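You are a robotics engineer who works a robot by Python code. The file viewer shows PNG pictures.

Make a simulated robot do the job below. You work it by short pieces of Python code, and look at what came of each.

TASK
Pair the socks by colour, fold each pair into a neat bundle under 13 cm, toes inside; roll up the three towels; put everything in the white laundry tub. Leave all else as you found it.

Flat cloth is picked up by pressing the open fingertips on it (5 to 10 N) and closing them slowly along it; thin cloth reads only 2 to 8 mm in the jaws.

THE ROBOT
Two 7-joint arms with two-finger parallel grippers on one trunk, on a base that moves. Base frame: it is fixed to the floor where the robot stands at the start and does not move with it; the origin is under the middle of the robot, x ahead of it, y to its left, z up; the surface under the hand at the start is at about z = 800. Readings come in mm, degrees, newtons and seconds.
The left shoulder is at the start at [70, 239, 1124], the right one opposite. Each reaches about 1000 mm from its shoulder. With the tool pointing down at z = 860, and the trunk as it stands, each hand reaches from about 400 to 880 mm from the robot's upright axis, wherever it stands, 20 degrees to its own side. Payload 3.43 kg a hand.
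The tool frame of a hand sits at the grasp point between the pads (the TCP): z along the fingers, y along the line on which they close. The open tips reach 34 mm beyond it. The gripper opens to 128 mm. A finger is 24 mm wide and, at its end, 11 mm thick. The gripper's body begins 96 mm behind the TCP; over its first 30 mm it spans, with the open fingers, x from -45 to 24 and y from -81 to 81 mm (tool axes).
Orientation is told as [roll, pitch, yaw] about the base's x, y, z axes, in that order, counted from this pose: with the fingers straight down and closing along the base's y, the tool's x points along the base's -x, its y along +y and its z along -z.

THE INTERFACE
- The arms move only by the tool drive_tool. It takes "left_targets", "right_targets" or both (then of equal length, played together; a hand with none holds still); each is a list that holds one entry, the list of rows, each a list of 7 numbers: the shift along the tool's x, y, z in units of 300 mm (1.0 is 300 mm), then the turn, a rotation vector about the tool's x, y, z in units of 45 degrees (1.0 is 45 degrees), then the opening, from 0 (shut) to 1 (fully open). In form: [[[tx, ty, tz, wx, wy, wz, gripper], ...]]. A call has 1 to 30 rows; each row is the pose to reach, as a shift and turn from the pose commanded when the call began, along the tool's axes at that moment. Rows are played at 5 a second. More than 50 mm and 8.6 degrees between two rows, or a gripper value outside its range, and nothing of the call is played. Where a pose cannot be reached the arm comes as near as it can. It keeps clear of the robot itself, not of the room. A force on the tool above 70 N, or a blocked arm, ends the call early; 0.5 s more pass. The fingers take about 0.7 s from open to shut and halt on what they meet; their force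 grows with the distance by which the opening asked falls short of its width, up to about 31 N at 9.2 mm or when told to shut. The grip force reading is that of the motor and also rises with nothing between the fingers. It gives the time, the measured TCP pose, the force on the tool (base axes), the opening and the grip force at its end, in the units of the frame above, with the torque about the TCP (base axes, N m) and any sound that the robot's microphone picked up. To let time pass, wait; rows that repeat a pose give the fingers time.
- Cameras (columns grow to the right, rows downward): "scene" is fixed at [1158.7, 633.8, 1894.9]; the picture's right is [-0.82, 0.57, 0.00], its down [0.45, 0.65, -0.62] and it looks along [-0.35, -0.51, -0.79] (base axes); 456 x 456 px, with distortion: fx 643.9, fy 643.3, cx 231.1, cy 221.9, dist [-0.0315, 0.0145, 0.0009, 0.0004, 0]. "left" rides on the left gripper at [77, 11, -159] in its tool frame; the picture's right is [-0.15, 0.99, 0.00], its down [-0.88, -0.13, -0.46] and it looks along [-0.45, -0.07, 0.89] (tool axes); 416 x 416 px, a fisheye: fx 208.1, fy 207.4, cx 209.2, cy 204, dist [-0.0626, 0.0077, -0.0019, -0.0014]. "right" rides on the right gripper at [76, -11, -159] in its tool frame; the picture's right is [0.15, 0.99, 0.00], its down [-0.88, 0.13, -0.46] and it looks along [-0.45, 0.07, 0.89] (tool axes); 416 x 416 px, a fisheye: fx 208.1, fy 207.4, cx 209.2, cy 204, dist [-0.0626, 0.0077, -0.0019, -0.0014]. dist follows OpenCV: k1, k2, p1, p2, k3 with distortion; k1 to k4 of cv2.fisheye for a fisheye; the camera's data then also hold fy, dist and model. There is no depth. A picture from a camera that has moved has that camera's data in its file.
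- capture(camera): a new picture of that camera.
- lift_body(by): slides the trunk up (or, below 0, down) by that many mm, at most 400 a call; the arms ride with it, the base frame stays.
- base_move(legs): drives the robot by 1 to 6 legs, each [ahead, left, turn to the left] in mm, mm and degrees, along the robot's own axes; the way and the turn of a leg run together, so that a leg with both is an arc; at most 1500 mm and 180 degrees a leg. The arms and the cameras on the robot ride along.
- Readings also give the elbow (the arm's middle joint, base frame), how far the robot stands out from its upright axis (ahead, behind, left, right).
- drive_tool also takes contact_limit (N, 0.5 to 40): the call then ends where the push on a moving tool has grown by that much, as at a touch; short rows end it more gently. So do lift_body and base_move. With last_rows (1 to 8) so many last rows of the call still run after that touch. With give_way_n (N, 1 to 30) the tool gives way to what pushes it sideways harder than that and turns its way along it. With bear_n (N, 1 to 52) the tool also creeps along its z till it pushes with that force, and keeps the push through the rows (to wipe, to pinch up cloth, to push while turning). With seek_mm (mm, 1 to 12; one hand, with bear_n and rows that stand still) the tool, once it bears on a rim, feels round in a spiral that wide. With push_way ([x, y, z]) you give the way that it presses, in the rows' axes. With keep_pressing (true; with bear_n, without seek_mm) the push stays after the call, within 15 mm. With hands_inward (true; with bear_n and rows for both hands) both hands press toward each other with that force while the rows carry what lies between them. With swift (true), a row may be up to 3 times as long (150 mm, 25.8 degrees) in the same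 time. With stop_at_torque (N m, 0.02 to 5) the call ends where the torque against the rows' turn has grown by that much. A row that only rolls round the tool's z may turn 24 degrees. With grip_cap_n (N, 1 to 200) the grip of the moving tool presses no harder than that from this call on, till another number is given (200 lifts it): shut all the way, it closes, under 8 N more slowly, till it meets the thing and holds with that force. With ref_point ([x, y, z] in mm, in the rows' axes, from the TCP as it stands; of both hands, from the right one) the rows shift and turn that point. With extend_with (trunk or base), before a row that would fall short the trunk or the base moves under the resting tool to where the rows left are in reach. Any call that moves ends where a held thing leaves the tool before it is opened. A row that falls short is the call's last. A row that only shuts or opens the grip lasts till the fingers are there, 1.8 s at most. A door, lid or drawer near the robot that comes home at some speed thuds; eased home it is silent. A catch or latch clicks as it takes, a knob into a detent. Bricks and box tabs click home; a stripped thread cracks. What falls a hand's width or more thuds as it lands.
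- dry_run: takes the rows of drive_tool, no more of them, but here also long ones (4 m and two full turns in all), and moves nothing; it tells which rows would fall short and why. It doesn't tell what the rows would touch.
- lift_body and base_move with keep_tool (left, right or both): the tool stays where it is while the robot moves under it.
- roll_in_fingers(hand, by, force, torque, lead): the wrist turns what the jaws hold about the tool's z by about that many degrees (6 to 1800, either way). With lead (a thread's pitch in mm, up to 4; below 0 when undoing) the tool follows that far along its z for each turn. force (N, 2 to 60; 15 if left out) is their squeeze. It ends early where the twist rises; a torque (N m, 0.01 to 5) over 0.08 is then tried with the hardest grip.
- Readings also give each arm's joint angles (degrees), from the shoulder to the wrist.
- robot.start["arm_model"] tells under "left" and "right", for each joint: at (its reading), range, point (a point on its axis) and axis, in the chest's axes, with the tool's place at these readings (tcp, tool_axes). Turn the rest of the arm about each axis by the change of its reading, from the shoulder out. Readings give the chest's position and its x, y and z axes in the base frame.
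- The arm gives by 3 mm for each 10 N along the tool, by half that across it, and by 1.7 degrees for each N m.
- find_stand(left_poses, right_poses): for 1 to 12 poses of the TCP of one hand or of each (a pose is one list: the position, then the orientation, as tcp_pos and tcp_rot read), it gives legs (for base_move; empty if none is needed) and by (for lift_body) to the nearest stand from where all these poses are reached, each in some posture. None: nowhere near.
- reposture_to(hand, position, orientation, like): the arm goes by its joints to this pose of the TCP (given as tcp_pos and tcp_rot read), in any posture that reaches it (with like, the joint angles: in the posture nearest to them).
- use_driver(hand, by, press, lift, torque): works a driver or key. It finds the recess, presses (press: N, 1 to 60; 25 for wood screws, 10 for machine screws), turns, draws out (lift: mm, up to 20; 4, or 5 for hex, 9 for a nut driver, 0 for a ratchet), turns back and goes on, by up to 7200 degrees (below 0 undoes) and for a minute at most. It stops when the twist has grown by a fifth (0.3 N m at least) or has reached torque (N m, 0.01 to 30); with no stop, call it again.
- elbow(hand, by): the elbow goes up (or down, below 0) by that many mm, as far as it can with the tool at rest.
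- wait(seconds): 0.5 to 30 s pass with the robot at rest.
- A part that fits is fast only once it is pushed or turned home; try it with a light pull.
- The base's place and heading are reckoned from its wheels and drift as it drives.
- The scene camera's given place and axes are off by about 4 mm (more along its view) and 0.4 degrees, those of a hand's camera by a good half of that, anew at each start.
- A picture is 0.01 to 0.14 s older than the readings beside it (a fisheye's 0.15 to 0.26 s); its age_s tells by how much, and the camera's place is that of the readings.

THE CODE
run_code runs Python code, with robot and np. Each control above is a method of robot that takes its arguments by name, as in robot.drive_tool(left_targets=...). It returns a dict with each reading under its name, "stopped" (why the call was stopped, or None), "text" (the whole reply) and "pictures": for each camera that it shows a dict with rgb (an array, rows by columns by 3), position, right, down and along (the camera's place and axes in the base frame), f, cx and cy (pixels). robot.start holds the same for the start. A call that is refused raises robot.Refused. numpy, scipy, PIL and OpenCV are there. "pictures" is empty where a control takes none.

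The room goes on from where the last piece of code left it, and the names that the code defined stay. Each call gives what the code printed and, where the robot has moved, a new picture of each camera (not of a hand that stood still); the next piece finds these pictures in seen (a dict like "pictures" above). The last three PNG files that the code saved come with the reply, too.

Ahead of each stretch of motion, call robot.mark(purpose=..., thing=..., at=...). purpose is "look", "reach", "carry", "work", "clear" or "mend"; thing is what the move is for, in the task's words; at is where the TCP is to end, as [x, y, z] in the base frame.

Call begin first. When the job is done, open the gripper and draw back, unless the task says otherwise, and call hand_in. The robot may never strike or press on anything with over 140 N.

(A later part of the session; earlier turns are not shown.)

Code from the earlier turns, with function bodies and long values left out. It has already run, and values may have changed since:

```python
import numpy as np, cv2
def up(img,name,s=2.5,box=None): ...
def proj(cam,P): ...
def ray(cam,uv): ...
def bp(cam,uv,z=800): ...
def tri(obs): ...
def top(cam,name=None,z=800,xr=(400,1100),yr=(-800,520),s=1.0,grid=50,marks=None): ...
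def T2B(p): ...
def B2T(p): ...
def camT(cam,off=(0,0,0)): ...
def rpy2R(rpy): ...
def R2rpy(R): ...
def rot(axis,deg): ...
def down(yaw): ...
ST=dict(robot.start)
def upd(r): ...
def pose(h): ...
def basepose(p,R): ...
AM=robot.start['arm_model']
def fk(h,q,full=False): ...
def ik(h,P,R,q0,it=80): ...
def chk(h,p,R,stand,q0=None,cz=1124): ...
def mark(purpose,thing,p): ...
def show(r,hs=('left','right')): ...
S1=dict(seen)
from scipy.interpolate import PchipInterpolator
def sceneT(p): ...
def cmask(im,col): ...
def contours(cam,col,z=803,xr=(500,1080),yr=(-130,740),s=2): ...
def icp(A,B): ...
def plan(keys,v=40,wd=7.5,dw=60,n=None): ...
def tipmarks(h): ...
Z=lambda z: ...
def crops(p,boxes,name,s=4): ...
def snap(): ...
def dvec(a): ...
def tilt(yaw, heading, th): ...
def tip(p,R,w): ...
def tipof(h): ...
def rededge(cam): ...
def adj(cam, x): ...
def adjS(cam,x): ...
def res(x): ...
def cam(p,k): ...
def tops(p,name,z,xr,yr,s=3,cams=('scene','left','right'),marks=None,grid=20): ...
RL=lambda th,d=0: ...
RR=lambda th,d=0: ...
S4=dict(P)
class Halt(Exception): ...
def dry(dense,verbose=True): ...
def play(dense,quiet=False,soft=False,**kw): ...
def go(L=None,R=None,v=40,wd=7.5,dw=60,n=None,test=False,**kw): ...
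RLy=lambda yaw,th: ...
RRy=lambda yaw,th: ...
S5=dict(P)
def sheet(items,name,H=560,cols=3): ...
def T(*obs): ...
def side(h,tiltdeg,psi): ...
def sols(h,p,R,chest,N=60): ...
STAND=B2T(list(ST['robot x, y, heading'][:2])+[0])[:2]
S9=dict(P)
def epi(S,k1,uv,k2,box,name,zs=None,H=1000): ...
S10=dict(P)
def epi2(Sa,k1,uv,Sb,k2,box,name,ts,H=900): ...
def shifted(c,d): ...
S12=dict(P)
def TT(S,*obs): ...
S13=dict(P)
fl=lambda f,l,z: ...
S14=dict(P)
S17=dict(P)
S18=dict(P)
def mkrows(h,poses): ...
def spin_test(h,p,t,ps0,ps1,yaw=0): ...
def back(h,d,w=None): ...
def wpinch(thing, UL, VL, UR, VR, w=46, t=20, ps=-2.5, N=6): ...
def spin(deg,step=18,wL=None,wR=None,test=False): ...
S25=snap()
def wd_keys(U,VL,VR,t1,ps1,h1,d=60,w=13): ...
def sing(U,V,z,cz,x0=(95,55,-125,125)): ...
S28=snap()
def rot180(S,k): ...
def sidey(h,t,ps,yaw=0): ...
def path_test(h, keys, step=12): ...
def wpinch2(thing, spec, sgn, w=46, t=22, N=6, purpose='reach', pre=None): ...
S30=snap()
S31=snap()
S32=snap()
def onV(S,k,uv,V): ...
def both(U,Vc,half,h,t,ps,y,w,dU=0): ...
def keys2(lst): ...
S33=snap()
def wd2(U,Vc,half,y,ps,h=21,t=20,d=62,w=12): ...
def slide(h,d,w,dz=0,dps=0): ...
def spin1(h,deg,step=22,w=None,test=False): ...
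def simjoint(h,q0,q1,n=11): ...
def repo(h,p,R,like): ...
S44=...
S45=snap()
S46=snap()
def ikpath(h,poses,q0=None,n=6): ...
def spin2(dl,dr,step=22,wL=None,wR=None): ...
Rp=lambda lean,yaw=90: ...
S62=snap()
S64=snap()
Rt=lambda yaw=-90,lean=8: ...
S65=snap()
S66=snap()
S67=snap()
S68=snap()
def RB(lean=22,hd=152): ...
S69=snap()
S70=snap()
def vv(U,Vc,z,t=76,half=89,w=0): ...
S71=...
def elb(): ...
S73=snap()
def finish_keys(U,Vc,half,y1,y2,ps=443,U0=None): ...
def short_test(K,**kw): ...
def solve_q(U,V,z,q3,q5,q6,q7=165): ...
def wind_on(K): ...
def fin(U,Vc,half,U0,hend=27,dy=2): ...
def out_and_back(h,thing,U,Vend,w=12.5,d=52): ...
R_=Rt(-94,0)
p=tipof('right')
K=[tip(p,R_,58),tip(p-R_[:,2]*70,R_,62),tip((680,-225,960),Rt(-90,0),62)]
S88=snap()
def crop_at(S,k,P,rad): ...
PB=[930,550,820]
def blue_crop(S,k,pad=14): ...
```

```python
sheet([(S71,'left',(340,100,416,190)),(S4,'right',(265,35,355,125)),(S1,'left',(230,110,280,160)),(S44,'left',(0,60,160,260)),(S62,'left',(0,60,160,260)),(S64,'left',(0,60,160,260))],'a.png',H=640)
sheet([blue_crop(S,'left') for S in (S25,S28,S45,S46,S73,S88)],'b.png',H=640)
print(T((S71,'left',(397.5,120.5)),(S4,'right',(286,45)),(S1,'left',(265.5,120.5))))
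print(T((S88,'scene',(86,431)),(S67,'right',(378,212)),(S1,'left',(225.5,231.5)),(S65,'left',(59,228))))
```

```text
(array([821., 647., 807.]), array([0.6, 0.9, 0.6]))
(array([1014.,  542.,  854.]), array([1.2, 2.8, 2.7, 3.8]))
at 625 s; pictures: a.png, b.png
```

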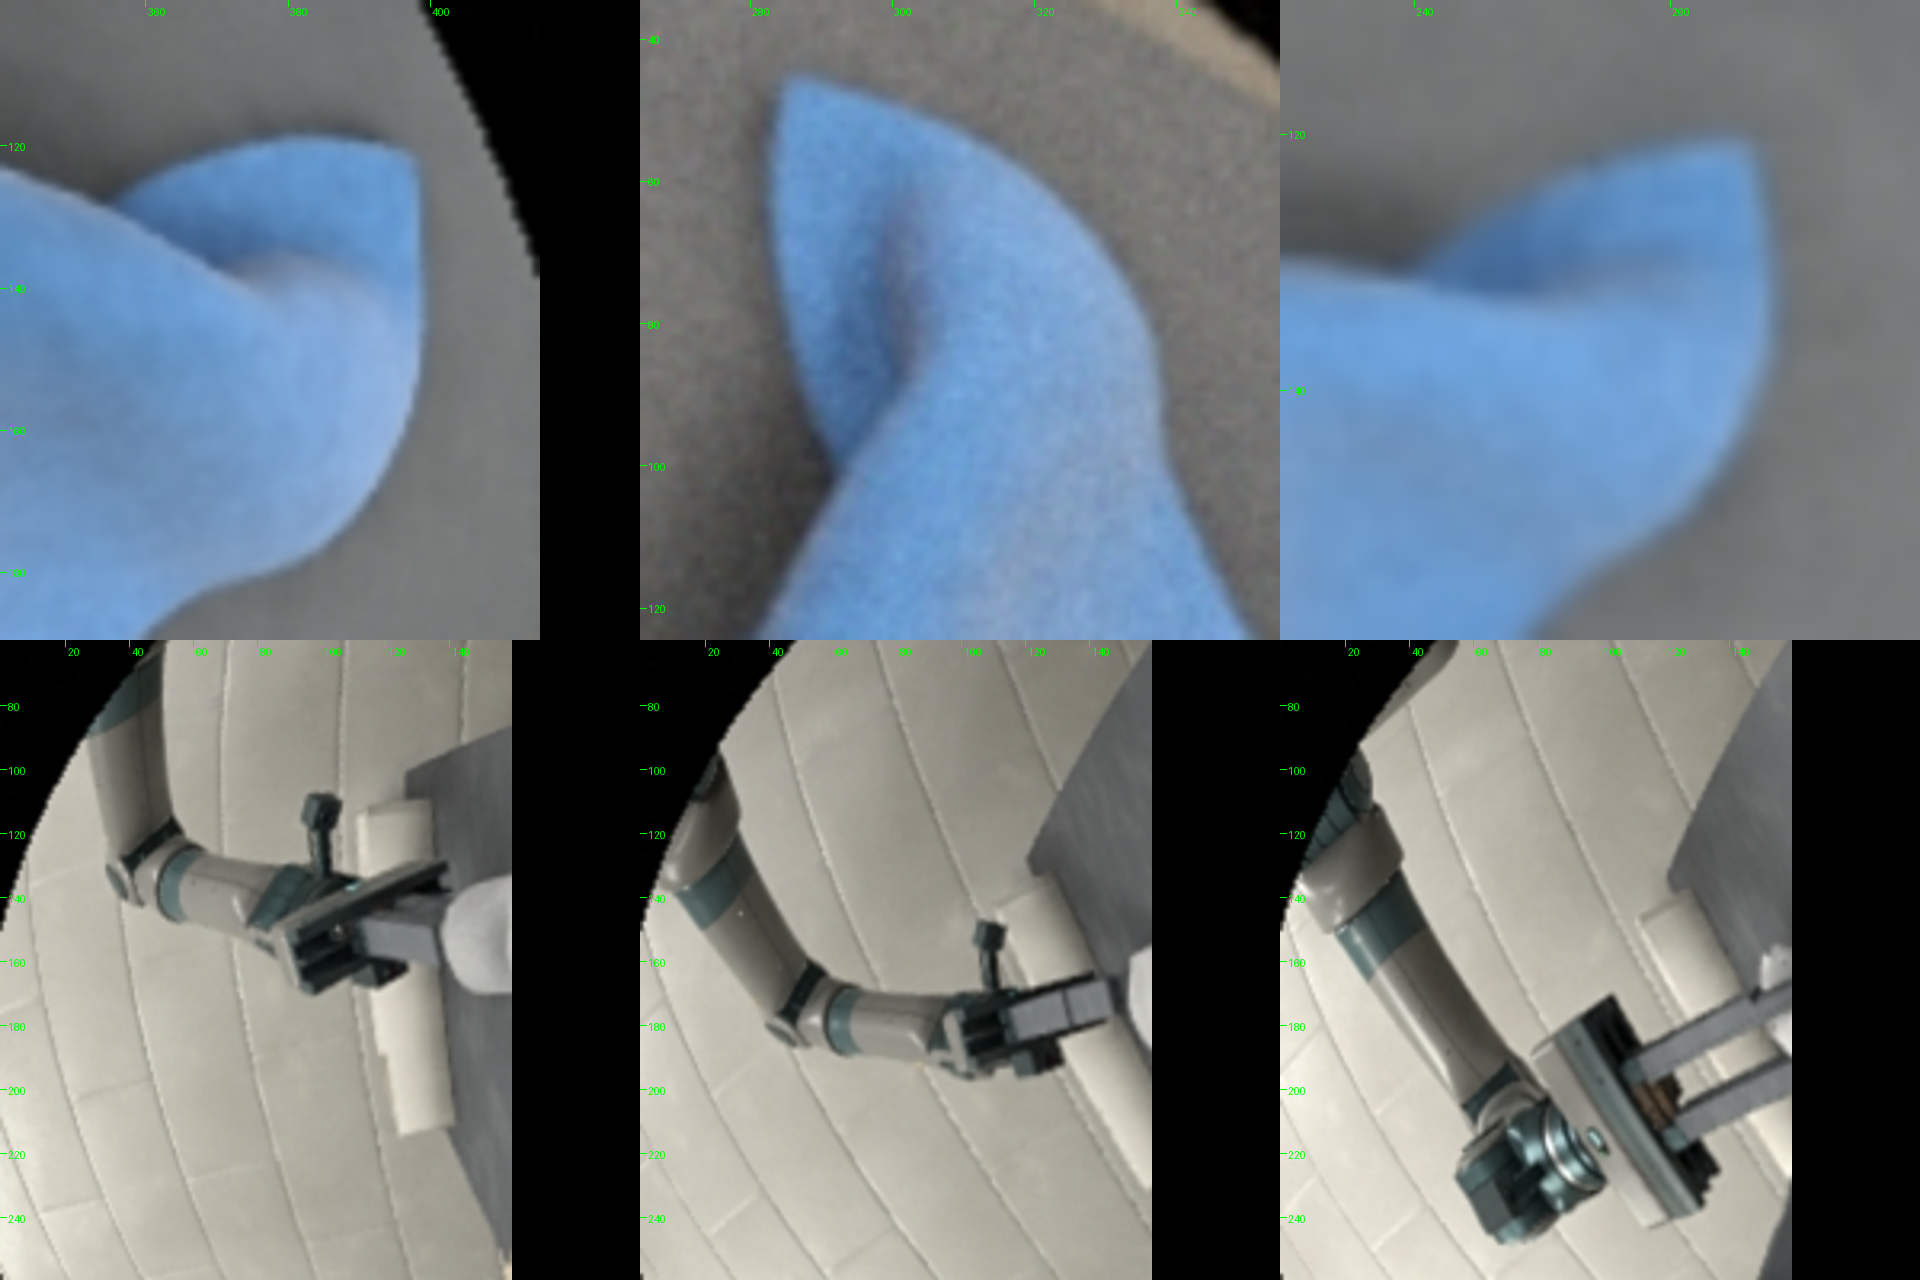

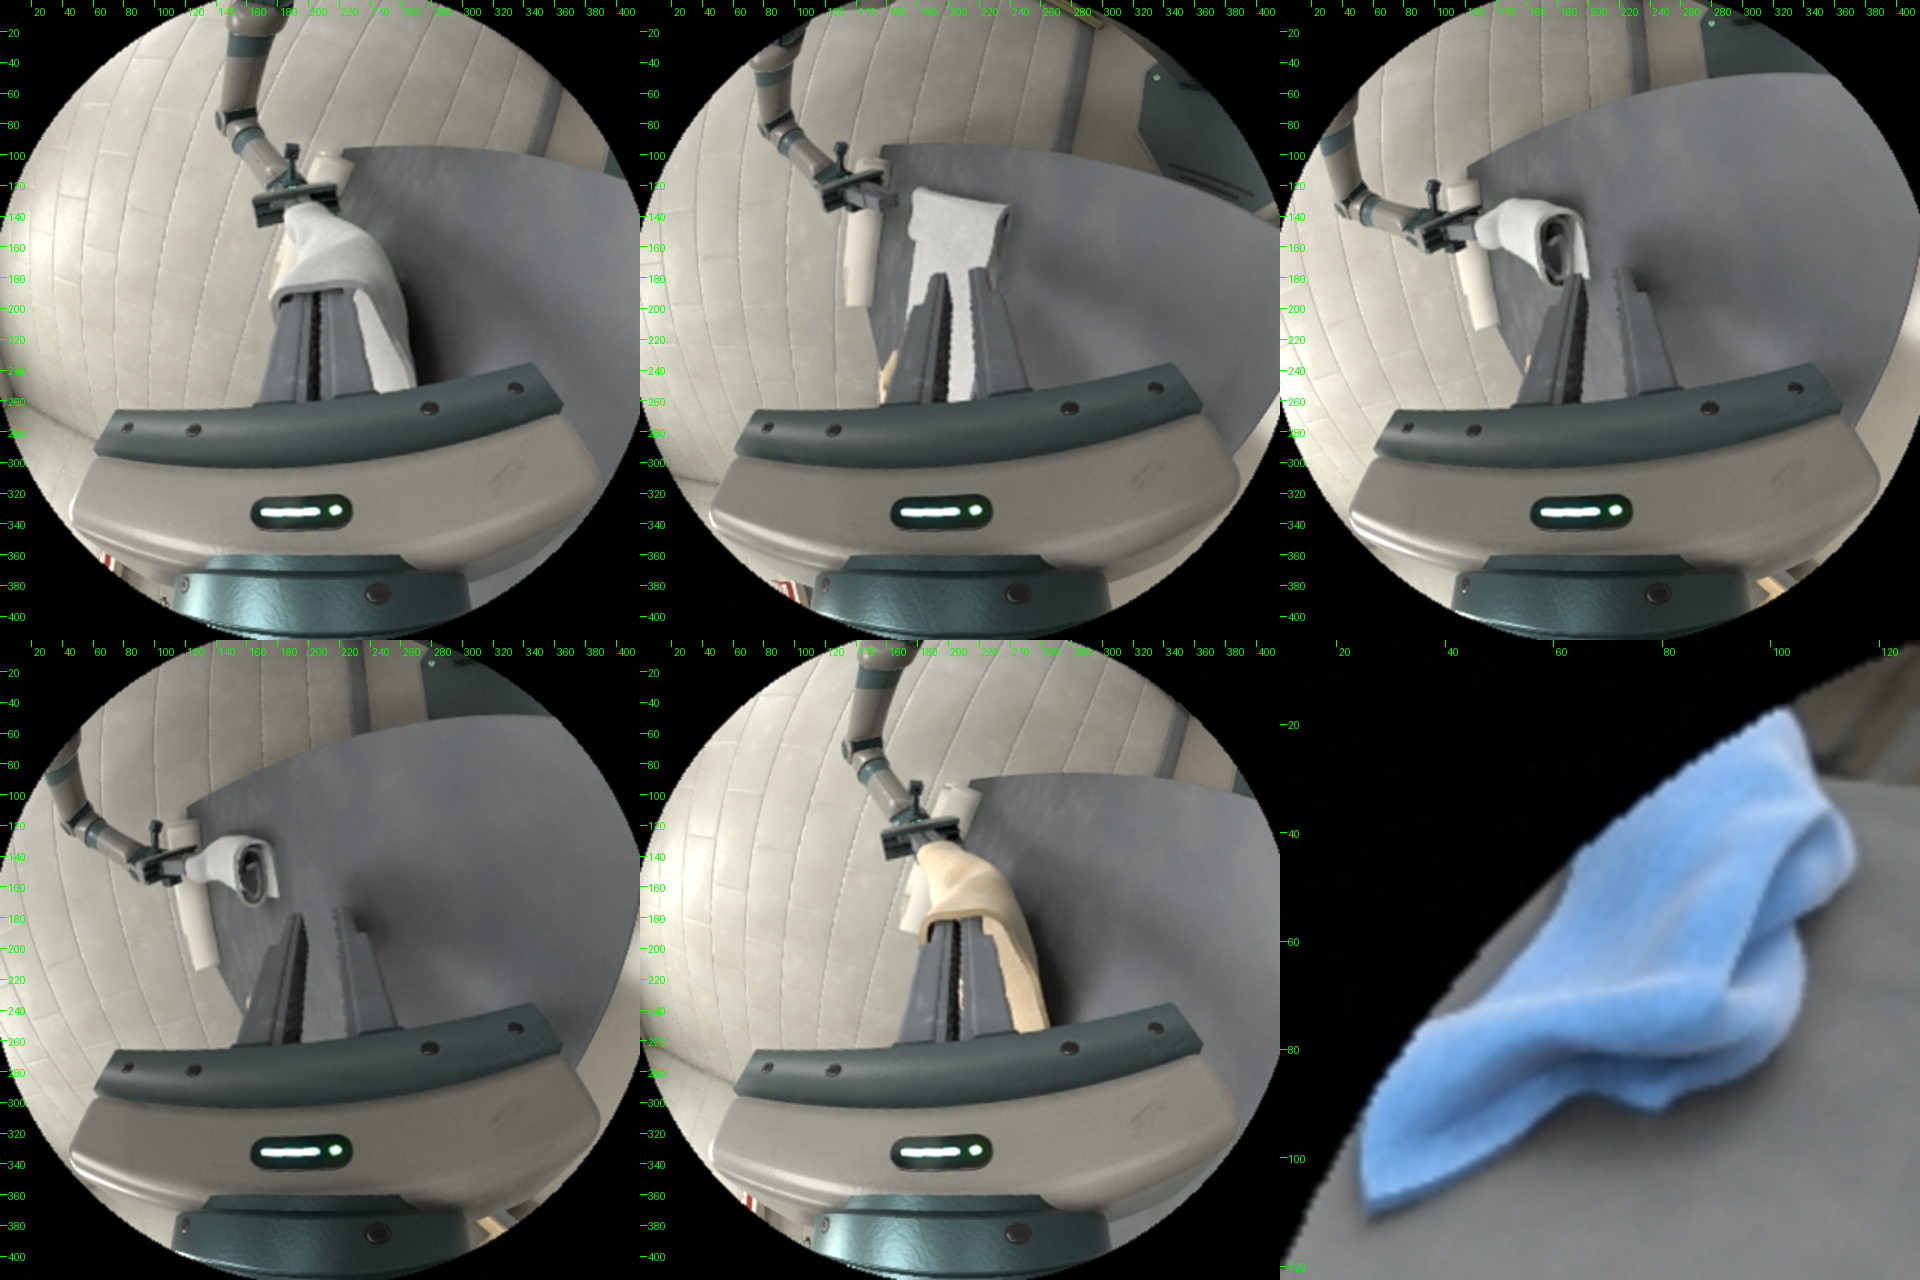

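```python
def dens(P,n=200):
    P=np.array(P,float); s=np.r_[0,np.cumsum(np.linalg.norm(np.diff(P,axis=0),axis=1))]
    return PchipInterpolator(s,P)(np.linspace(0,s[-1],n))
def curve3(a,ptsA,b,ptsB):
    ca,cb=cam(*a),cam(*b); B=dens(ptsB); rb=ray(cb,B)
    for uv in ptsA:
        ra=ray(ca,uv)[0]; n=np.cross(ra,cb['position']-ca['position']); n/=np.linalg.norm(n)
        i=np.argmin(abs(rb@n)); print(uv,np.round(B[i]),T((*a,uv),(*b,tuple(B[i]))))
sA=[(397.5,120.5),(398.5,130),(399,140),(398.5,150),(397,160),(392,170),(380,179.5),(365,184),(350,197),(335,214)]
print('short'); curve3((S71,'left'),sA,(S88,'left'),[(25.3,108),(24,97),(28,85),(35,75),(48,70.5),(60,55),(64,43)])
curve3((S71,'left'),sA,(S4,'right'),[(286,45),(300,49.5),(315,57),(328,68),(336,82),(338.5,100),(345,118),(355,138)])
print('long'); lA=[(397.5,120.5),(390,119),(380,118.5),(370,120.5),(362,124),(355,128.5)]
curve3((S71,'left'),lA,(S88,'left'),[(25.3,109.5),(35,106),(48,100),(58,93),(65,88.5),(78,90)])
print('ridge'); print(T((S71,'left',(382,135.5)),(S4,'right',(301,68))))
```

```text
short
(397.5, 120.5) [ 25. 107.] (array([822., 644., 812.]), array([0., 0.]))
(398.5, 130) [ 24. 102.] (array([830., 645., 813.]), array([0.1, 0.1]))
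(399, 140) [24. 97.] (array([839., 645., 814.]), array([0., 0.]))
(398.5, 150) [59. 57.] (array([838., 609., 871.]), array([0., 0.]))
(397, 160) [37. 74.] (array([852., 629., 838.]), array([0., 0.]))
(392, 170) [62. 51.] (array([850., 604., 872.]), array([0., 0.]))
(380, 179.5) [30. 81.] (array([882., 632., 803.]), array([0., 0.]))
(365, 184) [58. 59.] (array([872., 597., 843.]), array([0., 0.]))
(350, 197) [24. 95.] (array([943., 627., 720.]), array([0., 0.]))
(335, 214) [59. 57.] (array([915., 581., 816.]), array([0., 0.]))
(397.5, 120.5) [288.  45.] (array([822., 642., 815.]), array([0.1, 0.1]))
(398.5, 130) [297.  48.] (array([830., 642., 818.]), array([0.1, 0.1]))
(399, 140) [307.  53.] (array([838., 640., 823.]), array([0., 0.]))
(398.5, 150) [352. 133.] (array([826., 572., 930.]), array([0., 0.]))
(397, 160) [336.  82.] (array([842., 605., 877.]), array([0., 0.]))
(392, 170) [334.  77.] (array([858., 620., 844.]), array([1.2, 1.2]))
(380, 179.5) [334.  77.] (array([893., 648., 770.]), array([1., 1.]))
(365, 184) [338.  93.] (array([903., 629., 766.]), array([0., 0.]))
(350, 197) [337.  93.] (array([1117.,  749.,  356.]), array([0.1, 0.1]))
(335, 214) [333.  75.] (array([ 667.,  471., 1237.]), array([0., 0.]))
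long
(397.5, 120.5) [ 25. 110.] (array([821., 645., 809.]), array([1.3, 1.3]))
(390, 119) [ 29. 108.] (array([822., 638., 806.]), array([0., 0.]))
(380, 118.5) [ 37. 105.] (array([824., 626., 806.]), array([0., 0.]))
(370, 120.5) [ 43. 103.] (array([827., 615., 804.]), array([0., 0.]))
(362, 124) [ 47. 100.] (array([832., 607., 801.]), array([0., 0.]))
(355, 128.5) [50. 99.] (array([837., 601., 797.]), array([0., 0.]))
ridge
(array([838., 625., 810.]), array([0.1, 0.1]))
at 625 s; pictures: none, as the robot has not moved
```

```python
def hand_from_cam(S,h):
    c=cam(S,h); s=1 if h=='left' else -1
    A=np.array([[-0.15*s,0.99,0],[-0.88,-0.13*s,-0.46],[-0.45,-0.07*s,0.89]]).T
    R=np.c_[c['right'],c['down'],c['along']]@np.linalg.inv(A)
    p=c['position']-R@np.array([76.5,11*s,-159]); return p+34*R[:,2],R
for i in list(range(5,20))+list(range(29,34))+list(range(65,73)):
    nm='S%d'%i
    if nm in globals():
        S=globals()[nm]; o=nm
        for h in('left','right'):
            if h in S:
                p,R=hand_from_cam(S,h); o+=f'  {h} tip{np.round(p)} z{np.round(R[:,2],2)} x{np.round(R[:,0],2)}'
        print(o)
sheet([(S,'scene',(0,0,456,456)) for S in (S9,S10,S30,S31,S32,S33)],'a.png',H=560)
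```

```text
S5  left tip[599. 572. 798.] z[ 0.05 -0.08 -0.99] x[-0.85 -0.53  0.  ]  right tip[788. 433. 797.] z[-0.1   0.02 -0.99] x[0.16 0.99 0.01]
S6  left tip[566. 267. 833.] z[-0.01  0.01 -1.  ] x[-0.82 -0.58  0.01]  right tip[798. 143. 836.] z[-0.  0. -1.] x[-0.04  1.    0.01]
S7  left tip[758. 472. 907.] z[ 0.    0.01 -1.  ] x[-0.95 -0.31  0.  ]  right tip[ 900. -173.  916.] z[ 0. -0. -1.] x[0. 1. 0.]
S8  left tip[760. 564. 907.] z[ 0.    0.01 -1.  ] x[-0.95 -0.31  0.  ]  right tip[907. -80. 916.] z[ 0.  0. -1.] x[-0.    1.    0.01]
S9  left tip[ 746.  492. 1021.] z[-0.02 -0.96 -0.26] x[-0.   -0.26  0.97]  right tip[ 729.  253. 1236.] z[-0.    0.82 -0.57] x[-0.    0.57  0.82]
S10  left tip[786. 361. 939.] z[-0.01 -0.98 -0.18] x[ 0.   -0.18  0.98]  right tip[ 729.  253. 1236.] z[-0.    0.82 -0.57] x[-0.    0.57  0.82]
S11  left tip[783. 292. 952.] z[-0.01 -0.99 -0.08] x[-0.   -0.08  1.  ]  right tip[ 729.  253. 1296.] z[-0.    0.82 -0.57] x[-0.    0.57  0.82]
S12  left tip[ 750.  420. 1290.] z[ 0.01 -0.99 -0.09] x[ 0.26  0.09 -0.96]  right tip[ 746.  165. 1026.] z[ 0.    0.98 -0.17] x[0.   0.17 0.99]
S13  left tip[ 876.  401. 1291.] z[ 0.77 -0.63 -0.08] x[ 0.1   0.25 -0.96]  right tip[ 783.  259. 1026.] z[ 0.63  0.76 -0.14] x[0.09 0.1  0.99]
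S14  left tip[ 876.  401. 1291.] z[ 0.77 -0.63 -0.08] x[ 0.1   0.25 -0.96]  right tip[ 837.  391. 1069.] z[ 0.42  0.9  -0.03] x[0.02 0.03 1.  ]
S15  left tip[ 876.  401. 1291.] z[ 0.77 -0.63 -0.08] x[ 0.1   0.25 -0.96]  right tip[ 837.  391. 1069.] z[ 0.42  0.9  -0.03] x[0.02 0.03 1.  ]
S16  left tip[ 876.  401. 1291.] z[ 0.77 -0.63 -0.08] x[ 0.1   0.25 -0.96]  right tip[ 788.  366. 1021.] z[ 0.64  0.77 -0.03] x[0.02 0.02 1.  ]
S17  left tip[ 876.  402. 1291.] z[ 0.77 -0.63 -0.08] x[ 0.1   0.25 -0.96]  right tip[ 803.  360. 1043.] z[ 0.91  0.4  -0.03] x[0.03 0.01 1.  ]
S18  left tip[ 876.  401. 1291.] z[ 0.77 -0.63 -0.08] x[ 0.1   0.25 -0.96]  right tip[ 881.  307. 1073.] z[-0.23  0.97  0.  ] x[ 0.01 -0.    1.  ]
S19  left tip[ 768.  484. 1160.] z[ 0.   -0.99 -0.16] x[ 0.5   0.14 -0.85]  right tip[ 765.  281. 1135.] z[ 0.    0.32 -0.94] x[0.01 0.95 0.33]
S29  left tip[614. 510. 851.] z[ 0.01 -0.93 -0.36] x[ 0.    0.36 -0.93]  right tip[610. 209. 853.] z[ 0.    0.93 -0.35] x[ 0.01 -0.36 -0.93]
S30  left tip[764. 445. 813.] z[ 0.21 -0.89 -0.4 ] x[ 0.13 -0.38  0.92]  right tip[784. 294. 809.] z[-0.06  0.91 -0.4 ] x[0.02 0.4  0.92]
S31  left tip[ 788.  454. 1083.] z[-0.01 -1.   -0.06] x[ 0.01 -0.06  1.  ]  right tip[ 791.  299. 1078.] z[-0.01  1.   -0.07] x[0.   0.06 1.  ]
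S32  left tip[ 790.  454. 1078.] z[-0.   -1.   -0.07] x[-0.94 -0.02  0.35]  right tip[ 795.  300. 1080.] z[-0.    1.   -0.07] x[-0.94  0.02  0.34]
S33  left tip[ 790.  454. 1078.] z[-0.   -1.   -0.07] x[-0.94 -0.02  0.35]  right tip[ 795.  300. 1080.] z[-0.    1.   -0.07] x[-0.94  0.02  0.34]
S65  left tip[ 736.  595. 1041.] z[-0.01 -0.99 -0.13] x[ 0.34 -0.13  0.93]  right tip[ 727. -348.  814.] z[ 0.44 -0.13 -0.89] x[0.9  0.06 0.44]
S66  left tip[ 735.  594. 1042.] z[-0.01 -0.99 -0.13] x[ 0.34 -0.13  0.93]  right tip[ 719. -271.  969.] z[ 0.44 -0.08 -0.89] x[0.89 0.13 0.43]
S67  left tip[ 736.  597. 1039.] z[-0.01 -0.99 -0.14] x[-0.   -0.14  0.99]  right tip[997. 233. 886.] z[ 0.14 -0.   -0.99] x[-0.99 -0.   -0.14]
S68  left tip[ 736.  597. 1040.] z[-0.01 -0.99 -0.14] x[-0.   -0.14  0.99]  right tip[955. 244. 908.] z[ 0.13 -0.04 -0.99] x[-0.96  0.25 -0.14]
S69  left tip[1030.  375.  804.] z[ 0.32 -0.2  -0.92] x[-0.83  0.42 -0.38]  right tip[955. 243. 908.] z[ 0.13 -0.04 -0.99] x[-0.96  0.26 -0.14]
S70  left tip[ 556.  460. 1180.] z[-0.   -0.22 -0.97] x[-1.    0.    0.01]  right tip[ 558.  282. 1181.] z[-0.    0.24 -0.97] x[-1.    0.    0.01]
S71  left tip[893. 457. 808.] z[ 0.   -0.36 -0.93] x[-1.  0.  0.]  right tip[899. 281. 810.] z[ 0.    0.37 -0.93] x[-1.   -0.01 -0.  ]
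S72  left tip[572. 458. 813.] z[-0.01 -0.93 -0.36] x[-0.05 -0.35  0.93]  right tip[577. 278. 809.] z[-0.    0.94 -0.35] x[-0.04  0.34  0.94]
at 625 s; pictures: a.png
```

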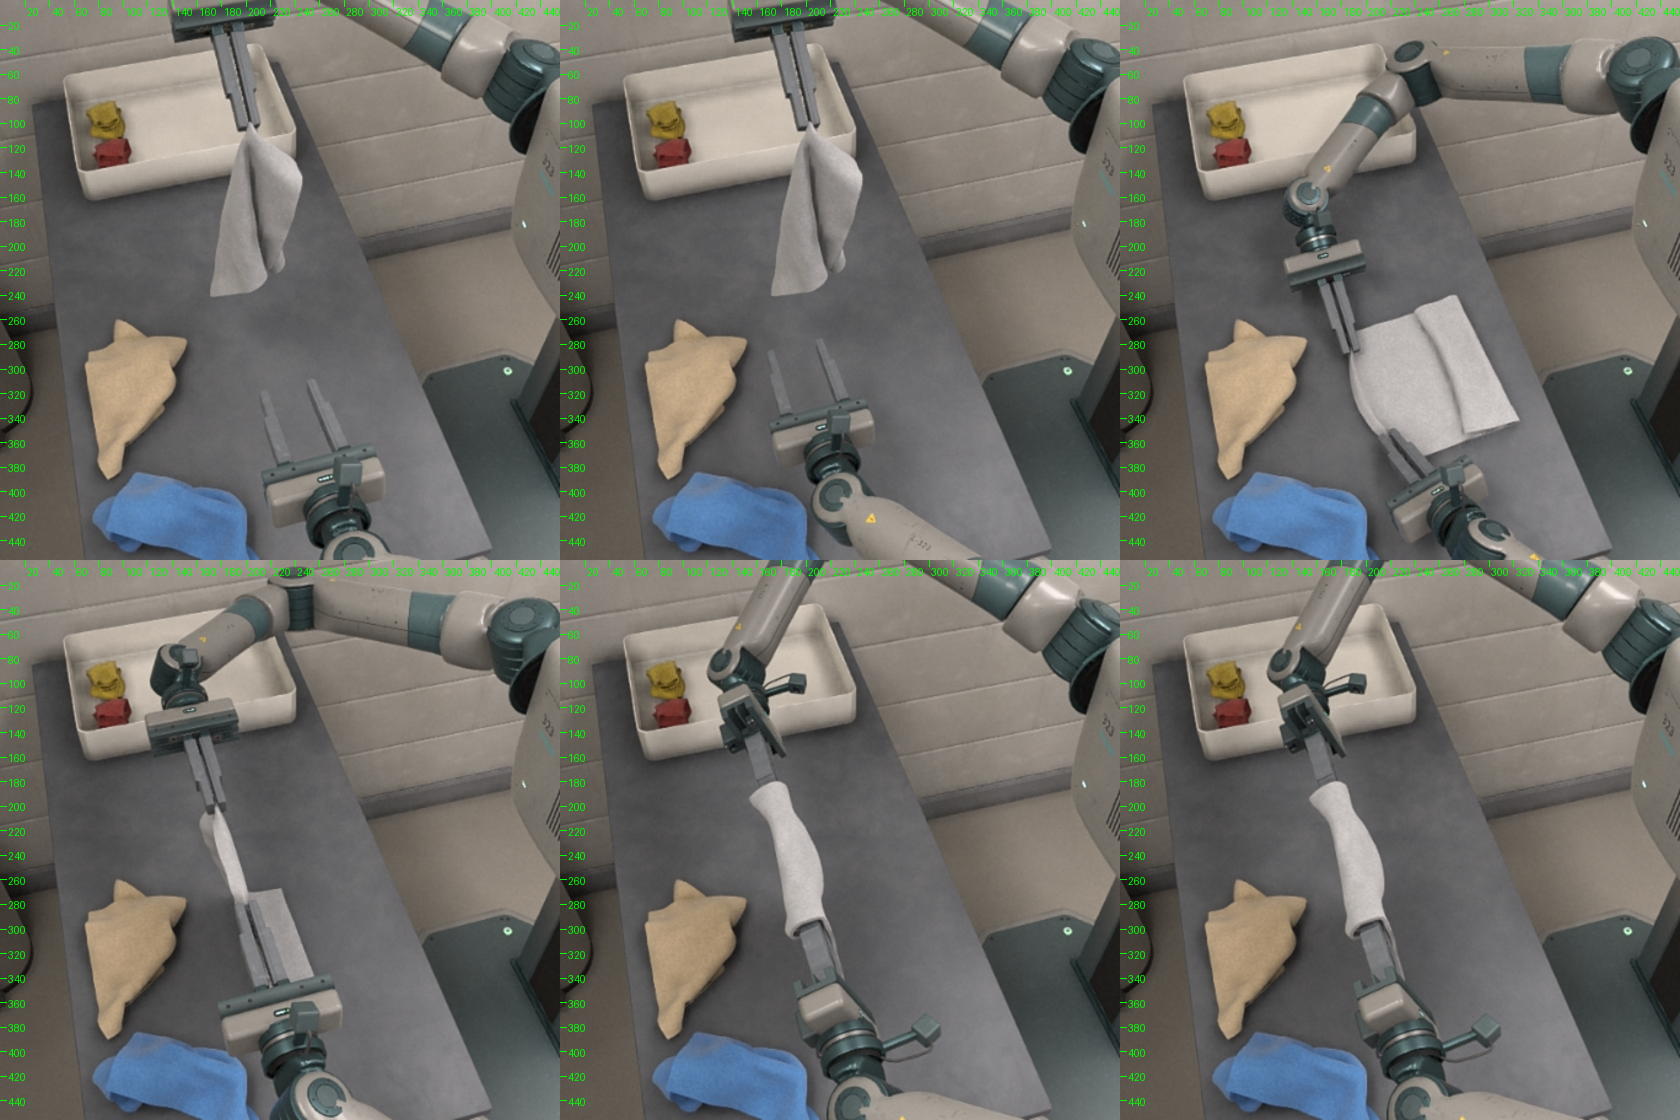

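```python
sheet([(S12,'scene',(100,100,400,400)),(S12,'right',(0,0,416,416)),(S13,'scene',(0,60,340,400)),(S14,'right',(0,0,416,416)),(S17,'right',(0,0,416,416)),(S18,'right',(0,0,416,416))],'a.png',H=560)
sheet([(S66,'scene',(0,200,256,456)),(S67,'scene',(0,200,256,456)),(S68,'scene',(0,200,256,456)),(S69,'scene',(0,200,256,456)),(S70,'scene',(0,0,456,456)),(S71,'scene',(0,0,456,456))],'b.png',H=560)
print({k:v for k,v in ST.items() if 'stand' in k.lower() or 'ahead' in k.lower() or 'base' in k.lower() or 'chest' in k.lower()})
for h in('left',):
    p,R,pts,axs=fk(h,ST[h+'_joint angles'],True); print(np.round(pts),np.round(np.linalg.norm(np.diff(np.vstack([pts,p]),axis=0),axis=1)),AM[h]['range'])
```

```text
{'stands out': [500.0, 300.0, 730.0, 740.0], 'chest position': [301.6, 286.0, 1120.3], 'chest axes': [[0.9431, -0.3325, -0.0021], [0.3325, 0.9431, 0.0006], [0.0018, -0.0012, 1.0]]}
[[  64.  163.    1.]
 [  65.  239.    1.]
 [  97.  363.   15.]
 [ 201.  646.   31.]
 [ 268.  573.  -23.]
 [ 354.  383. -117.]
 [ 370.  336. -140.]] [ 76. 129. 302. 112. 229.  55. 181.] [[-66.0, 170.0], [-23.0, 147.0], [-147.0, 147.0], [2.0, 144.0], [-164.0, 164.0], [-115.0, 115.0], [-172.0, 172.0]]
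at 625 s; pictures: a.png, b.png
```

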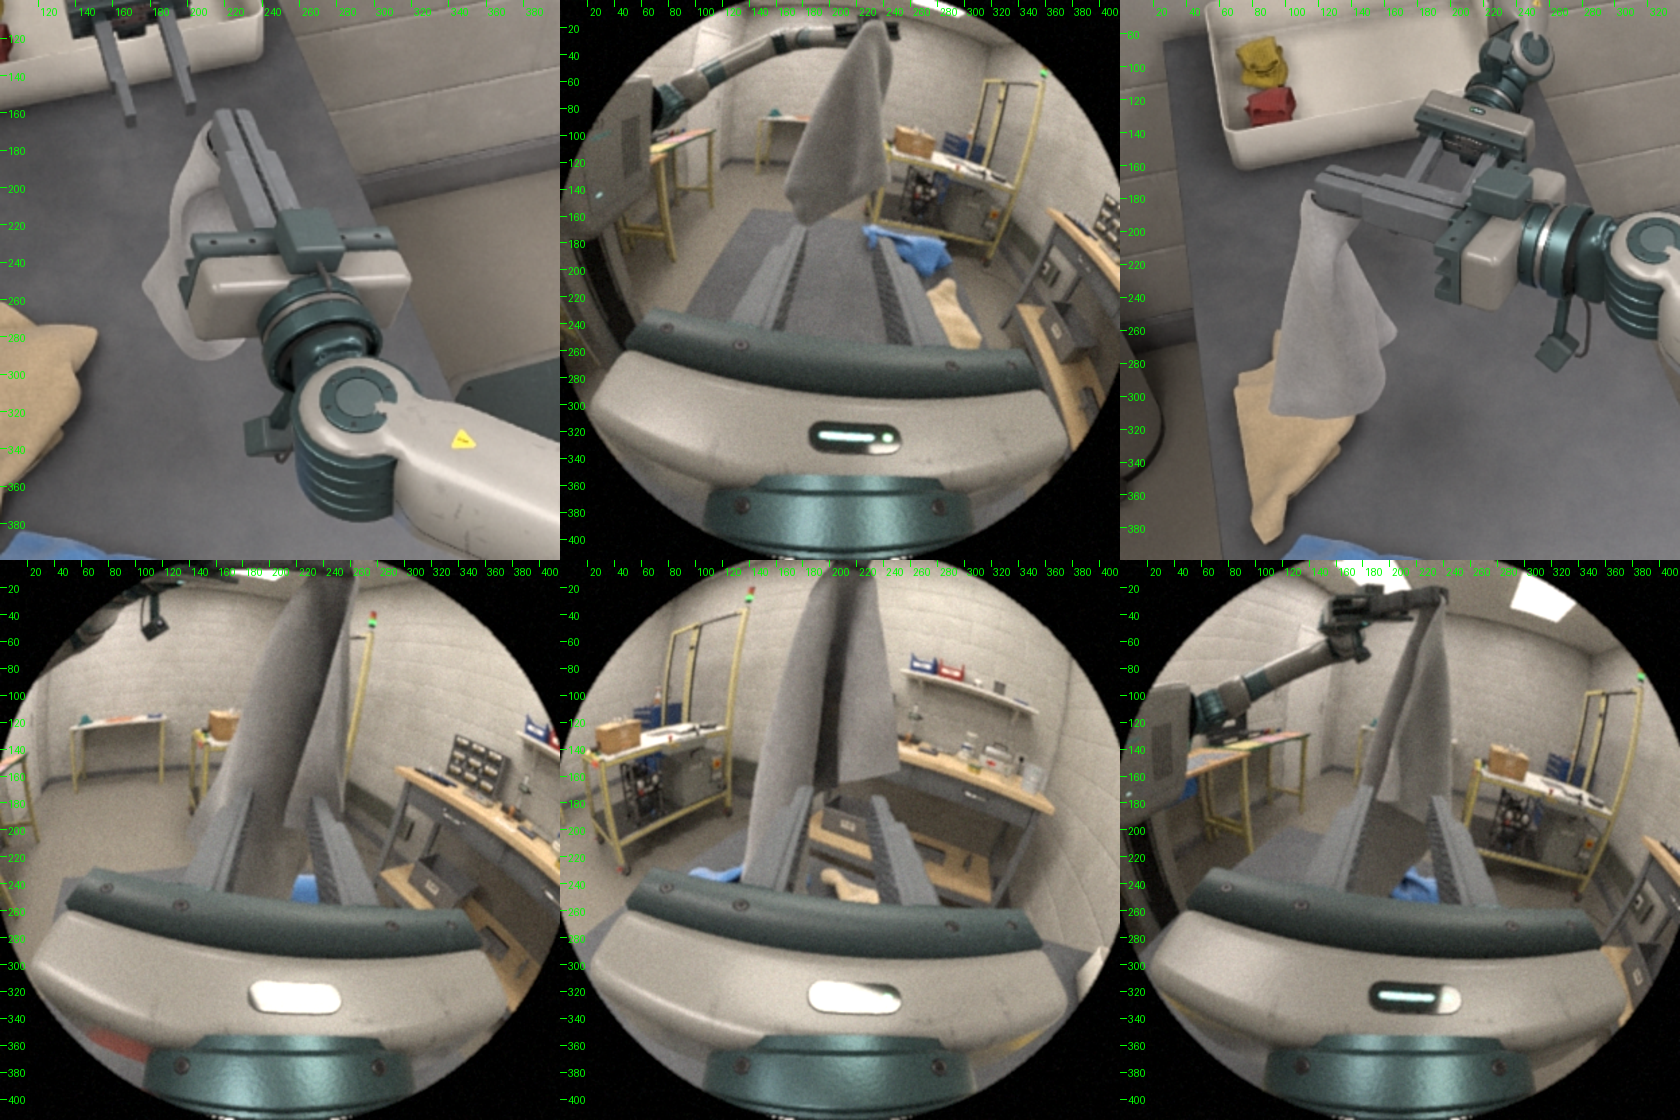

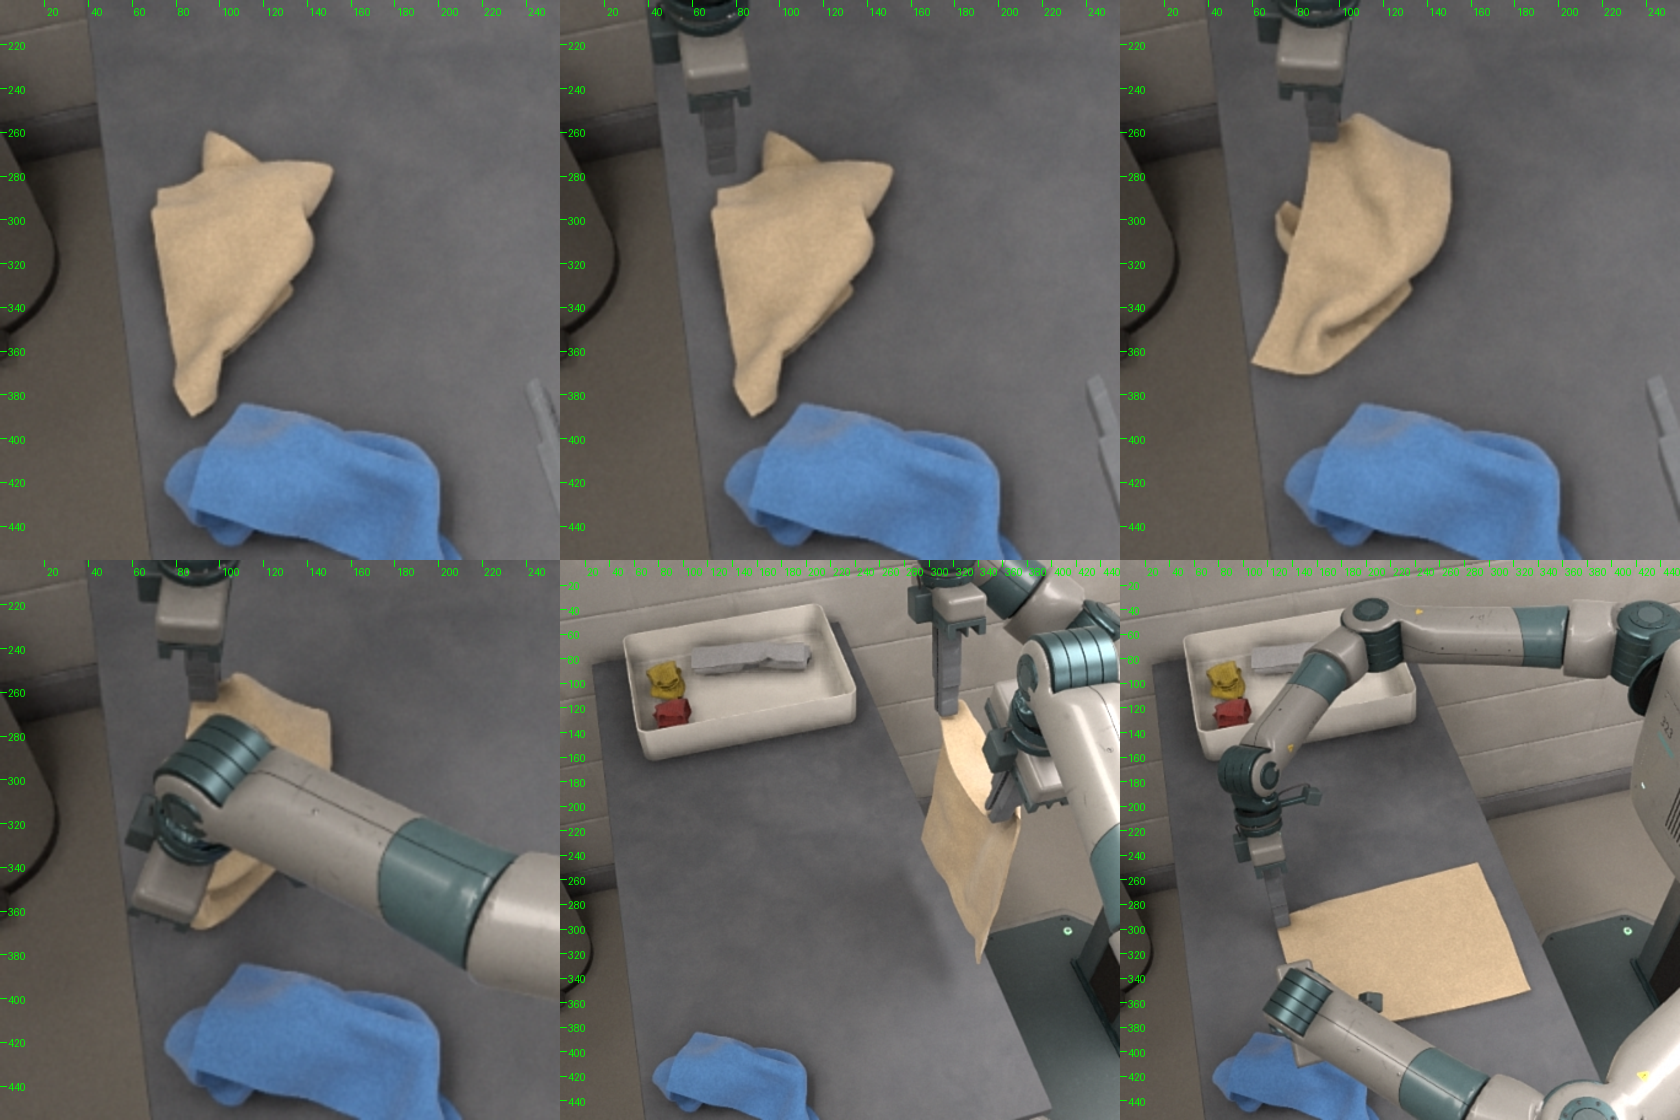

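```python
pL,RLw,_=tip((690,765,960),sidey('left',20,0,10),42)
qL=chk('left',np.round(pL),RLw,STAND,[70,66,-100,110,-25,25,-100])
simjoint('left',ST['left_joint angles'],qL)
RA=side('right',66,0)
KR=[tip((700,0,1000),rot('z',-55)@side('right',66,0),50),tip((800,430,975),rot('z',-8)@RA,44),tip((833,612,890),RA,44),tip((833,638,815),RA,44)]
q=ikpath('right',KR)
KD=[tip((815,636,835),RA,0),tip((740,622,838),rot('z',8)@side('right',70,0),0),tip((668,565,838),rot('z',35)@side('right',80,0),0),tip((640,470,838),rot('z',62)@side('right',88,0),0),tip((638,320,838),side('right',80,-90),0)]
q=ikpath('right',KD,q0=q)
```

```text
left [684. 796. 972.] [ 82.  86. -93.  96. -19.  68. -94.] 0.0 0.0 elbow [ 314. 1038. 1115.]
0.0 tip [626. 522. 886.] minz 853 elb [ 395. 1016. 1148.]
0.1 tip [700. 557. 895.] minz 878 elb [ 389. 1018. 1140.]
0.2 tip [761. 593. 927.] minz 882 elb [ 383. 1021. 1133.]
0.3 tip [802. 626. 973.] minz 898 elb [ 377. 1023. 1127.]
0.4 tip [ 820.  651. 1022.] minz 928 elb [ 369. 1025. 1121.]
0.5 tip [ 816.  667. 1062.] minz 928 elb [ 362. 1027. 1117.]
0.6 tip [ 797.  675. 1084.] minz 947 elb [ 354. 1029. 1113.]
0.7 tip [ 769.  681. 1082.] minz 962 elb [ 345. 1031. 1110.]
0.8 tip [ 741.  692. 1056.] minz 947 elb [ 336. 1032. 1108.]
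0.9 tip [ 716.  717. 1010.] minz 941 elb [ 328. 1034. 1108.]
1.0 tip [694. 762. 953.] minz 942 elb [ 319. 1035. 1108.]
right [ 689.   -8. 1031.] [ 119.   78. -101.  124.  -80.   77.   11.] 0.0 0.0 elbow [ 360. -279. 1176.]
right [ 798.  416. 1006.] [104.  21. -95.  95. -73.  65. -10.] 0.1 0.0 elbow [ 654.    9. 1220.]
right [833. 598. 921.] [ 94.  -5. -95.  64. -75.  65. -24.] 0.0 0.0 elbow [ 677.  202. 1150.]
right [833. 624. 846.] [ 87.  -9. -97.  58. -79.  62. -26.] 0.2 0.0 elbow [ 671.  234. 1100.]
right [815. 622. 866.] [ 89.  -7. -96.  64. -80.  62. -22.] 0.0 0.0 elbow [ 675.  220. 1113.]
right [742. 610. 870.] [ 91.  -5. -97.  78. -82.  64. -17.] 0.2 0.0 elbow [ 678.  202. 1128.]
right [671. 560. 871.] [ 93.  -3. -97.  90. -81.  74. -33.] 0.0 0.0 elbow [ 679.  191. 1146.]
right [641. 469. 872.] [  96.    4. -100.  106.  -85.   78.  -51.] 0.1 0.0 elbow [ 681.  134. 1169.]
right [638. 314. 871.] [  95.   31. -100.  127.  -92.   72.  -85.] 0.0 0.0 elbow [ 635.  -62. 1152.]
at 625 s; pictures: none, as the robot has not moved
```

```python
mark('clear','beige towel',pL)
r=repo('left',pL,RLw,qL)
KR=[tip((700,0,1000),rot('z',-55)@RA,50),tip((800,430,975),rot('z',-8)@RA,44),tip((833,618,885),RA,44)]
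mark('reach','blue towel',tip((835,638,812),RA,0)[0])
r=go(R=KR,v=[44,46,34]); elb()
S89=snap()
sheet([(S89,'scene',(0,200,256,456)),(S89,'left',(0,0,416,416)),(S89,'right',(100,60,340,300))],'a.png',H=640)
tops(S89,'b.png',810,(780,920),(570,700),s=4.5,cams=('left','right'),grid=10)
```

```text
t 631.6 stopped None
  left [685.  795.7 971.5] [1.000e-01 7.020e+01 1.003e+02] w 42.0 g 0.1 F [-1.6  2.5  1.1] q [ 88.  87. -98.  96. -19.  68. -93.]
{'left_elbow': array([ 311., 1036., 1113.]), 'right_elbow': array([ 245., -298., 1100.])}
t 637.4 stopped None
  right [829.3 604.8 912.8] [ -0.1  23.7 -89.9] w 43.2 g 0.0 F [-0.1  1.  -0.8] q [ 96.  -5. -98.  65. -72.  63. -23.]
{'left_elbow': array([ 309., 1037., 1113.]), 'right_elbow': array([ 679.,  203., 1157.])}
at 637 s; pictures: scene, right, left, a.png, b.png
```

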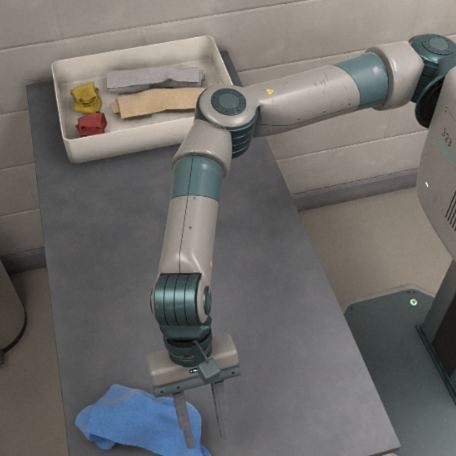

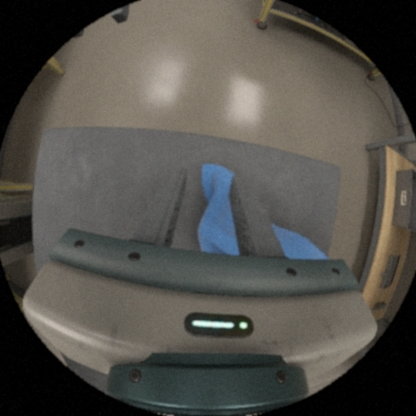

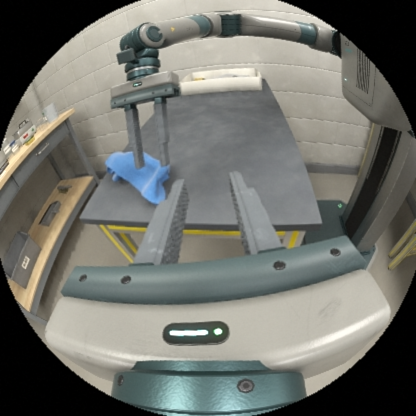

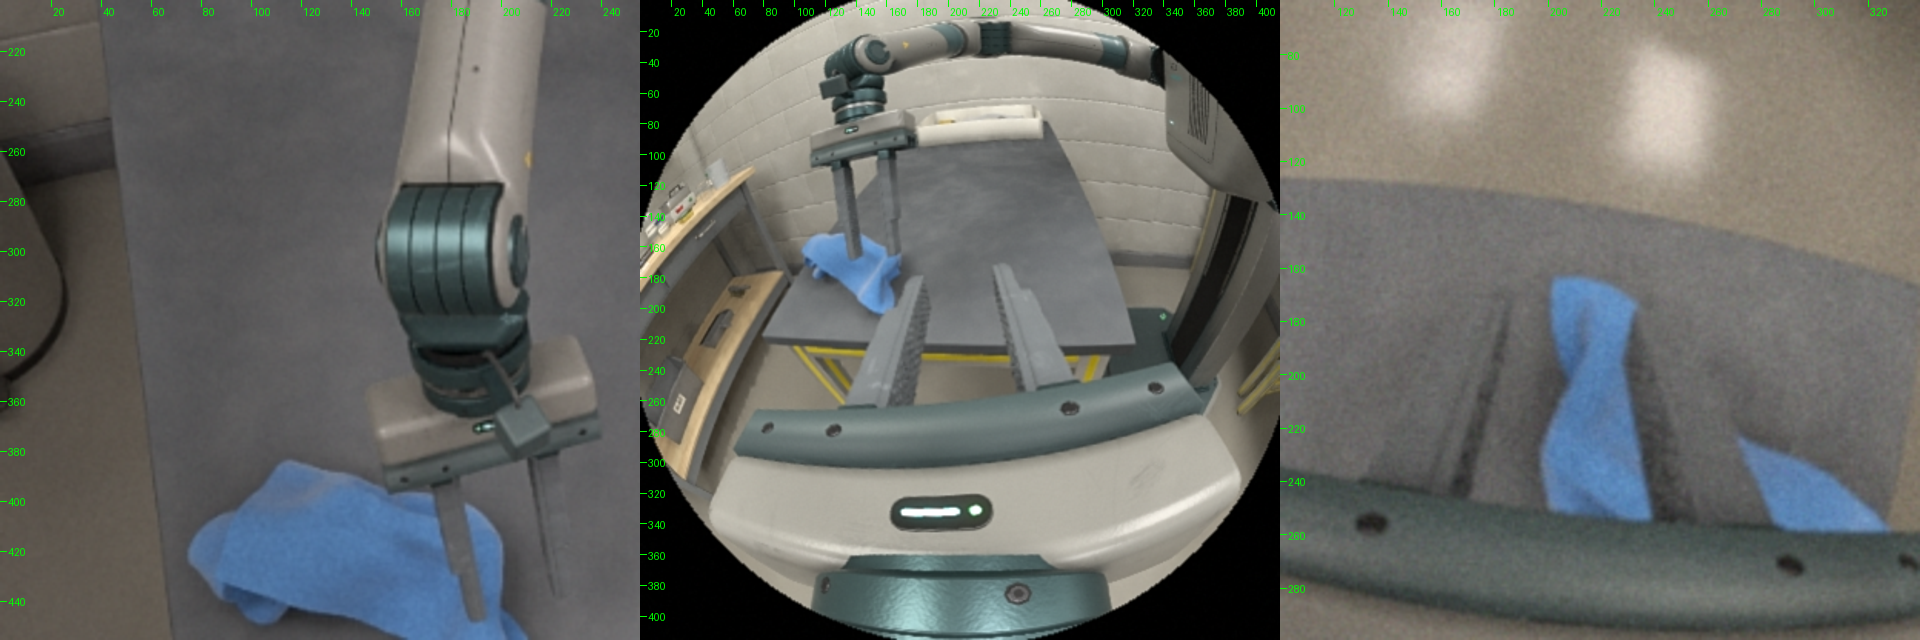

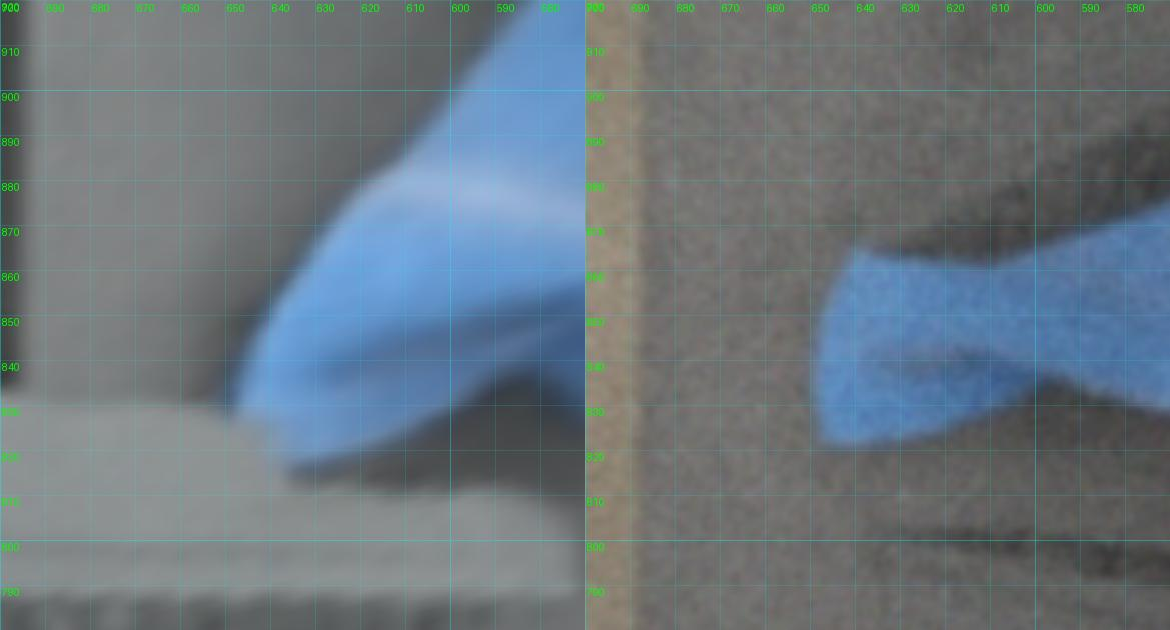

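```python
t=66; w=44; P=np.array([853,637,815.]); d=np.array([-1.,0,0])
mark('reach','blue towel',tip(P+d*8,RA,0)[0])
go(R=[tip(P+d*w/2+np.array([0,-3,30]),RA,w),tip(P+d*w/2,RA,w)],v=[25,13],quiet=True)
c,s=np.cos(np.radians(t)),np.sin(np.radians(t))
go(R=[tip(P+d*w/2,RA,w),tip(P+d*8,RA,16)],n=[5,5],bear_n=6,push_way=[-c,0,s])
r=go(R=[(None,None,0)],n=[1])
S90=snap()
sheet([(S90,'scene',(0,200,256,456)),(S90,'left',(80,100,220,240)),(S90,'right',(140,120,280,260))],'a.png',H=640)
```

```text
t 641.5 stopped None
  right [844.5 623.3 838.6] [  0.2  24.3 -90.2] w 15.4 g 0.0 F [-2.4  0.6  4.8] q [  89.   -9. -100.   57.  -75.   59.  -28.]
t 646.7 stopped None
  right [845.4 623.3 838.6] [  0.3  24.4 -90.2] w 7.0 g 7.2 F [-1.5  1.7  4.7] q [  89.   -9. -100.   57.  -75.   59.  -28.]
at 647 s; pictures: scene, right, a.png
```

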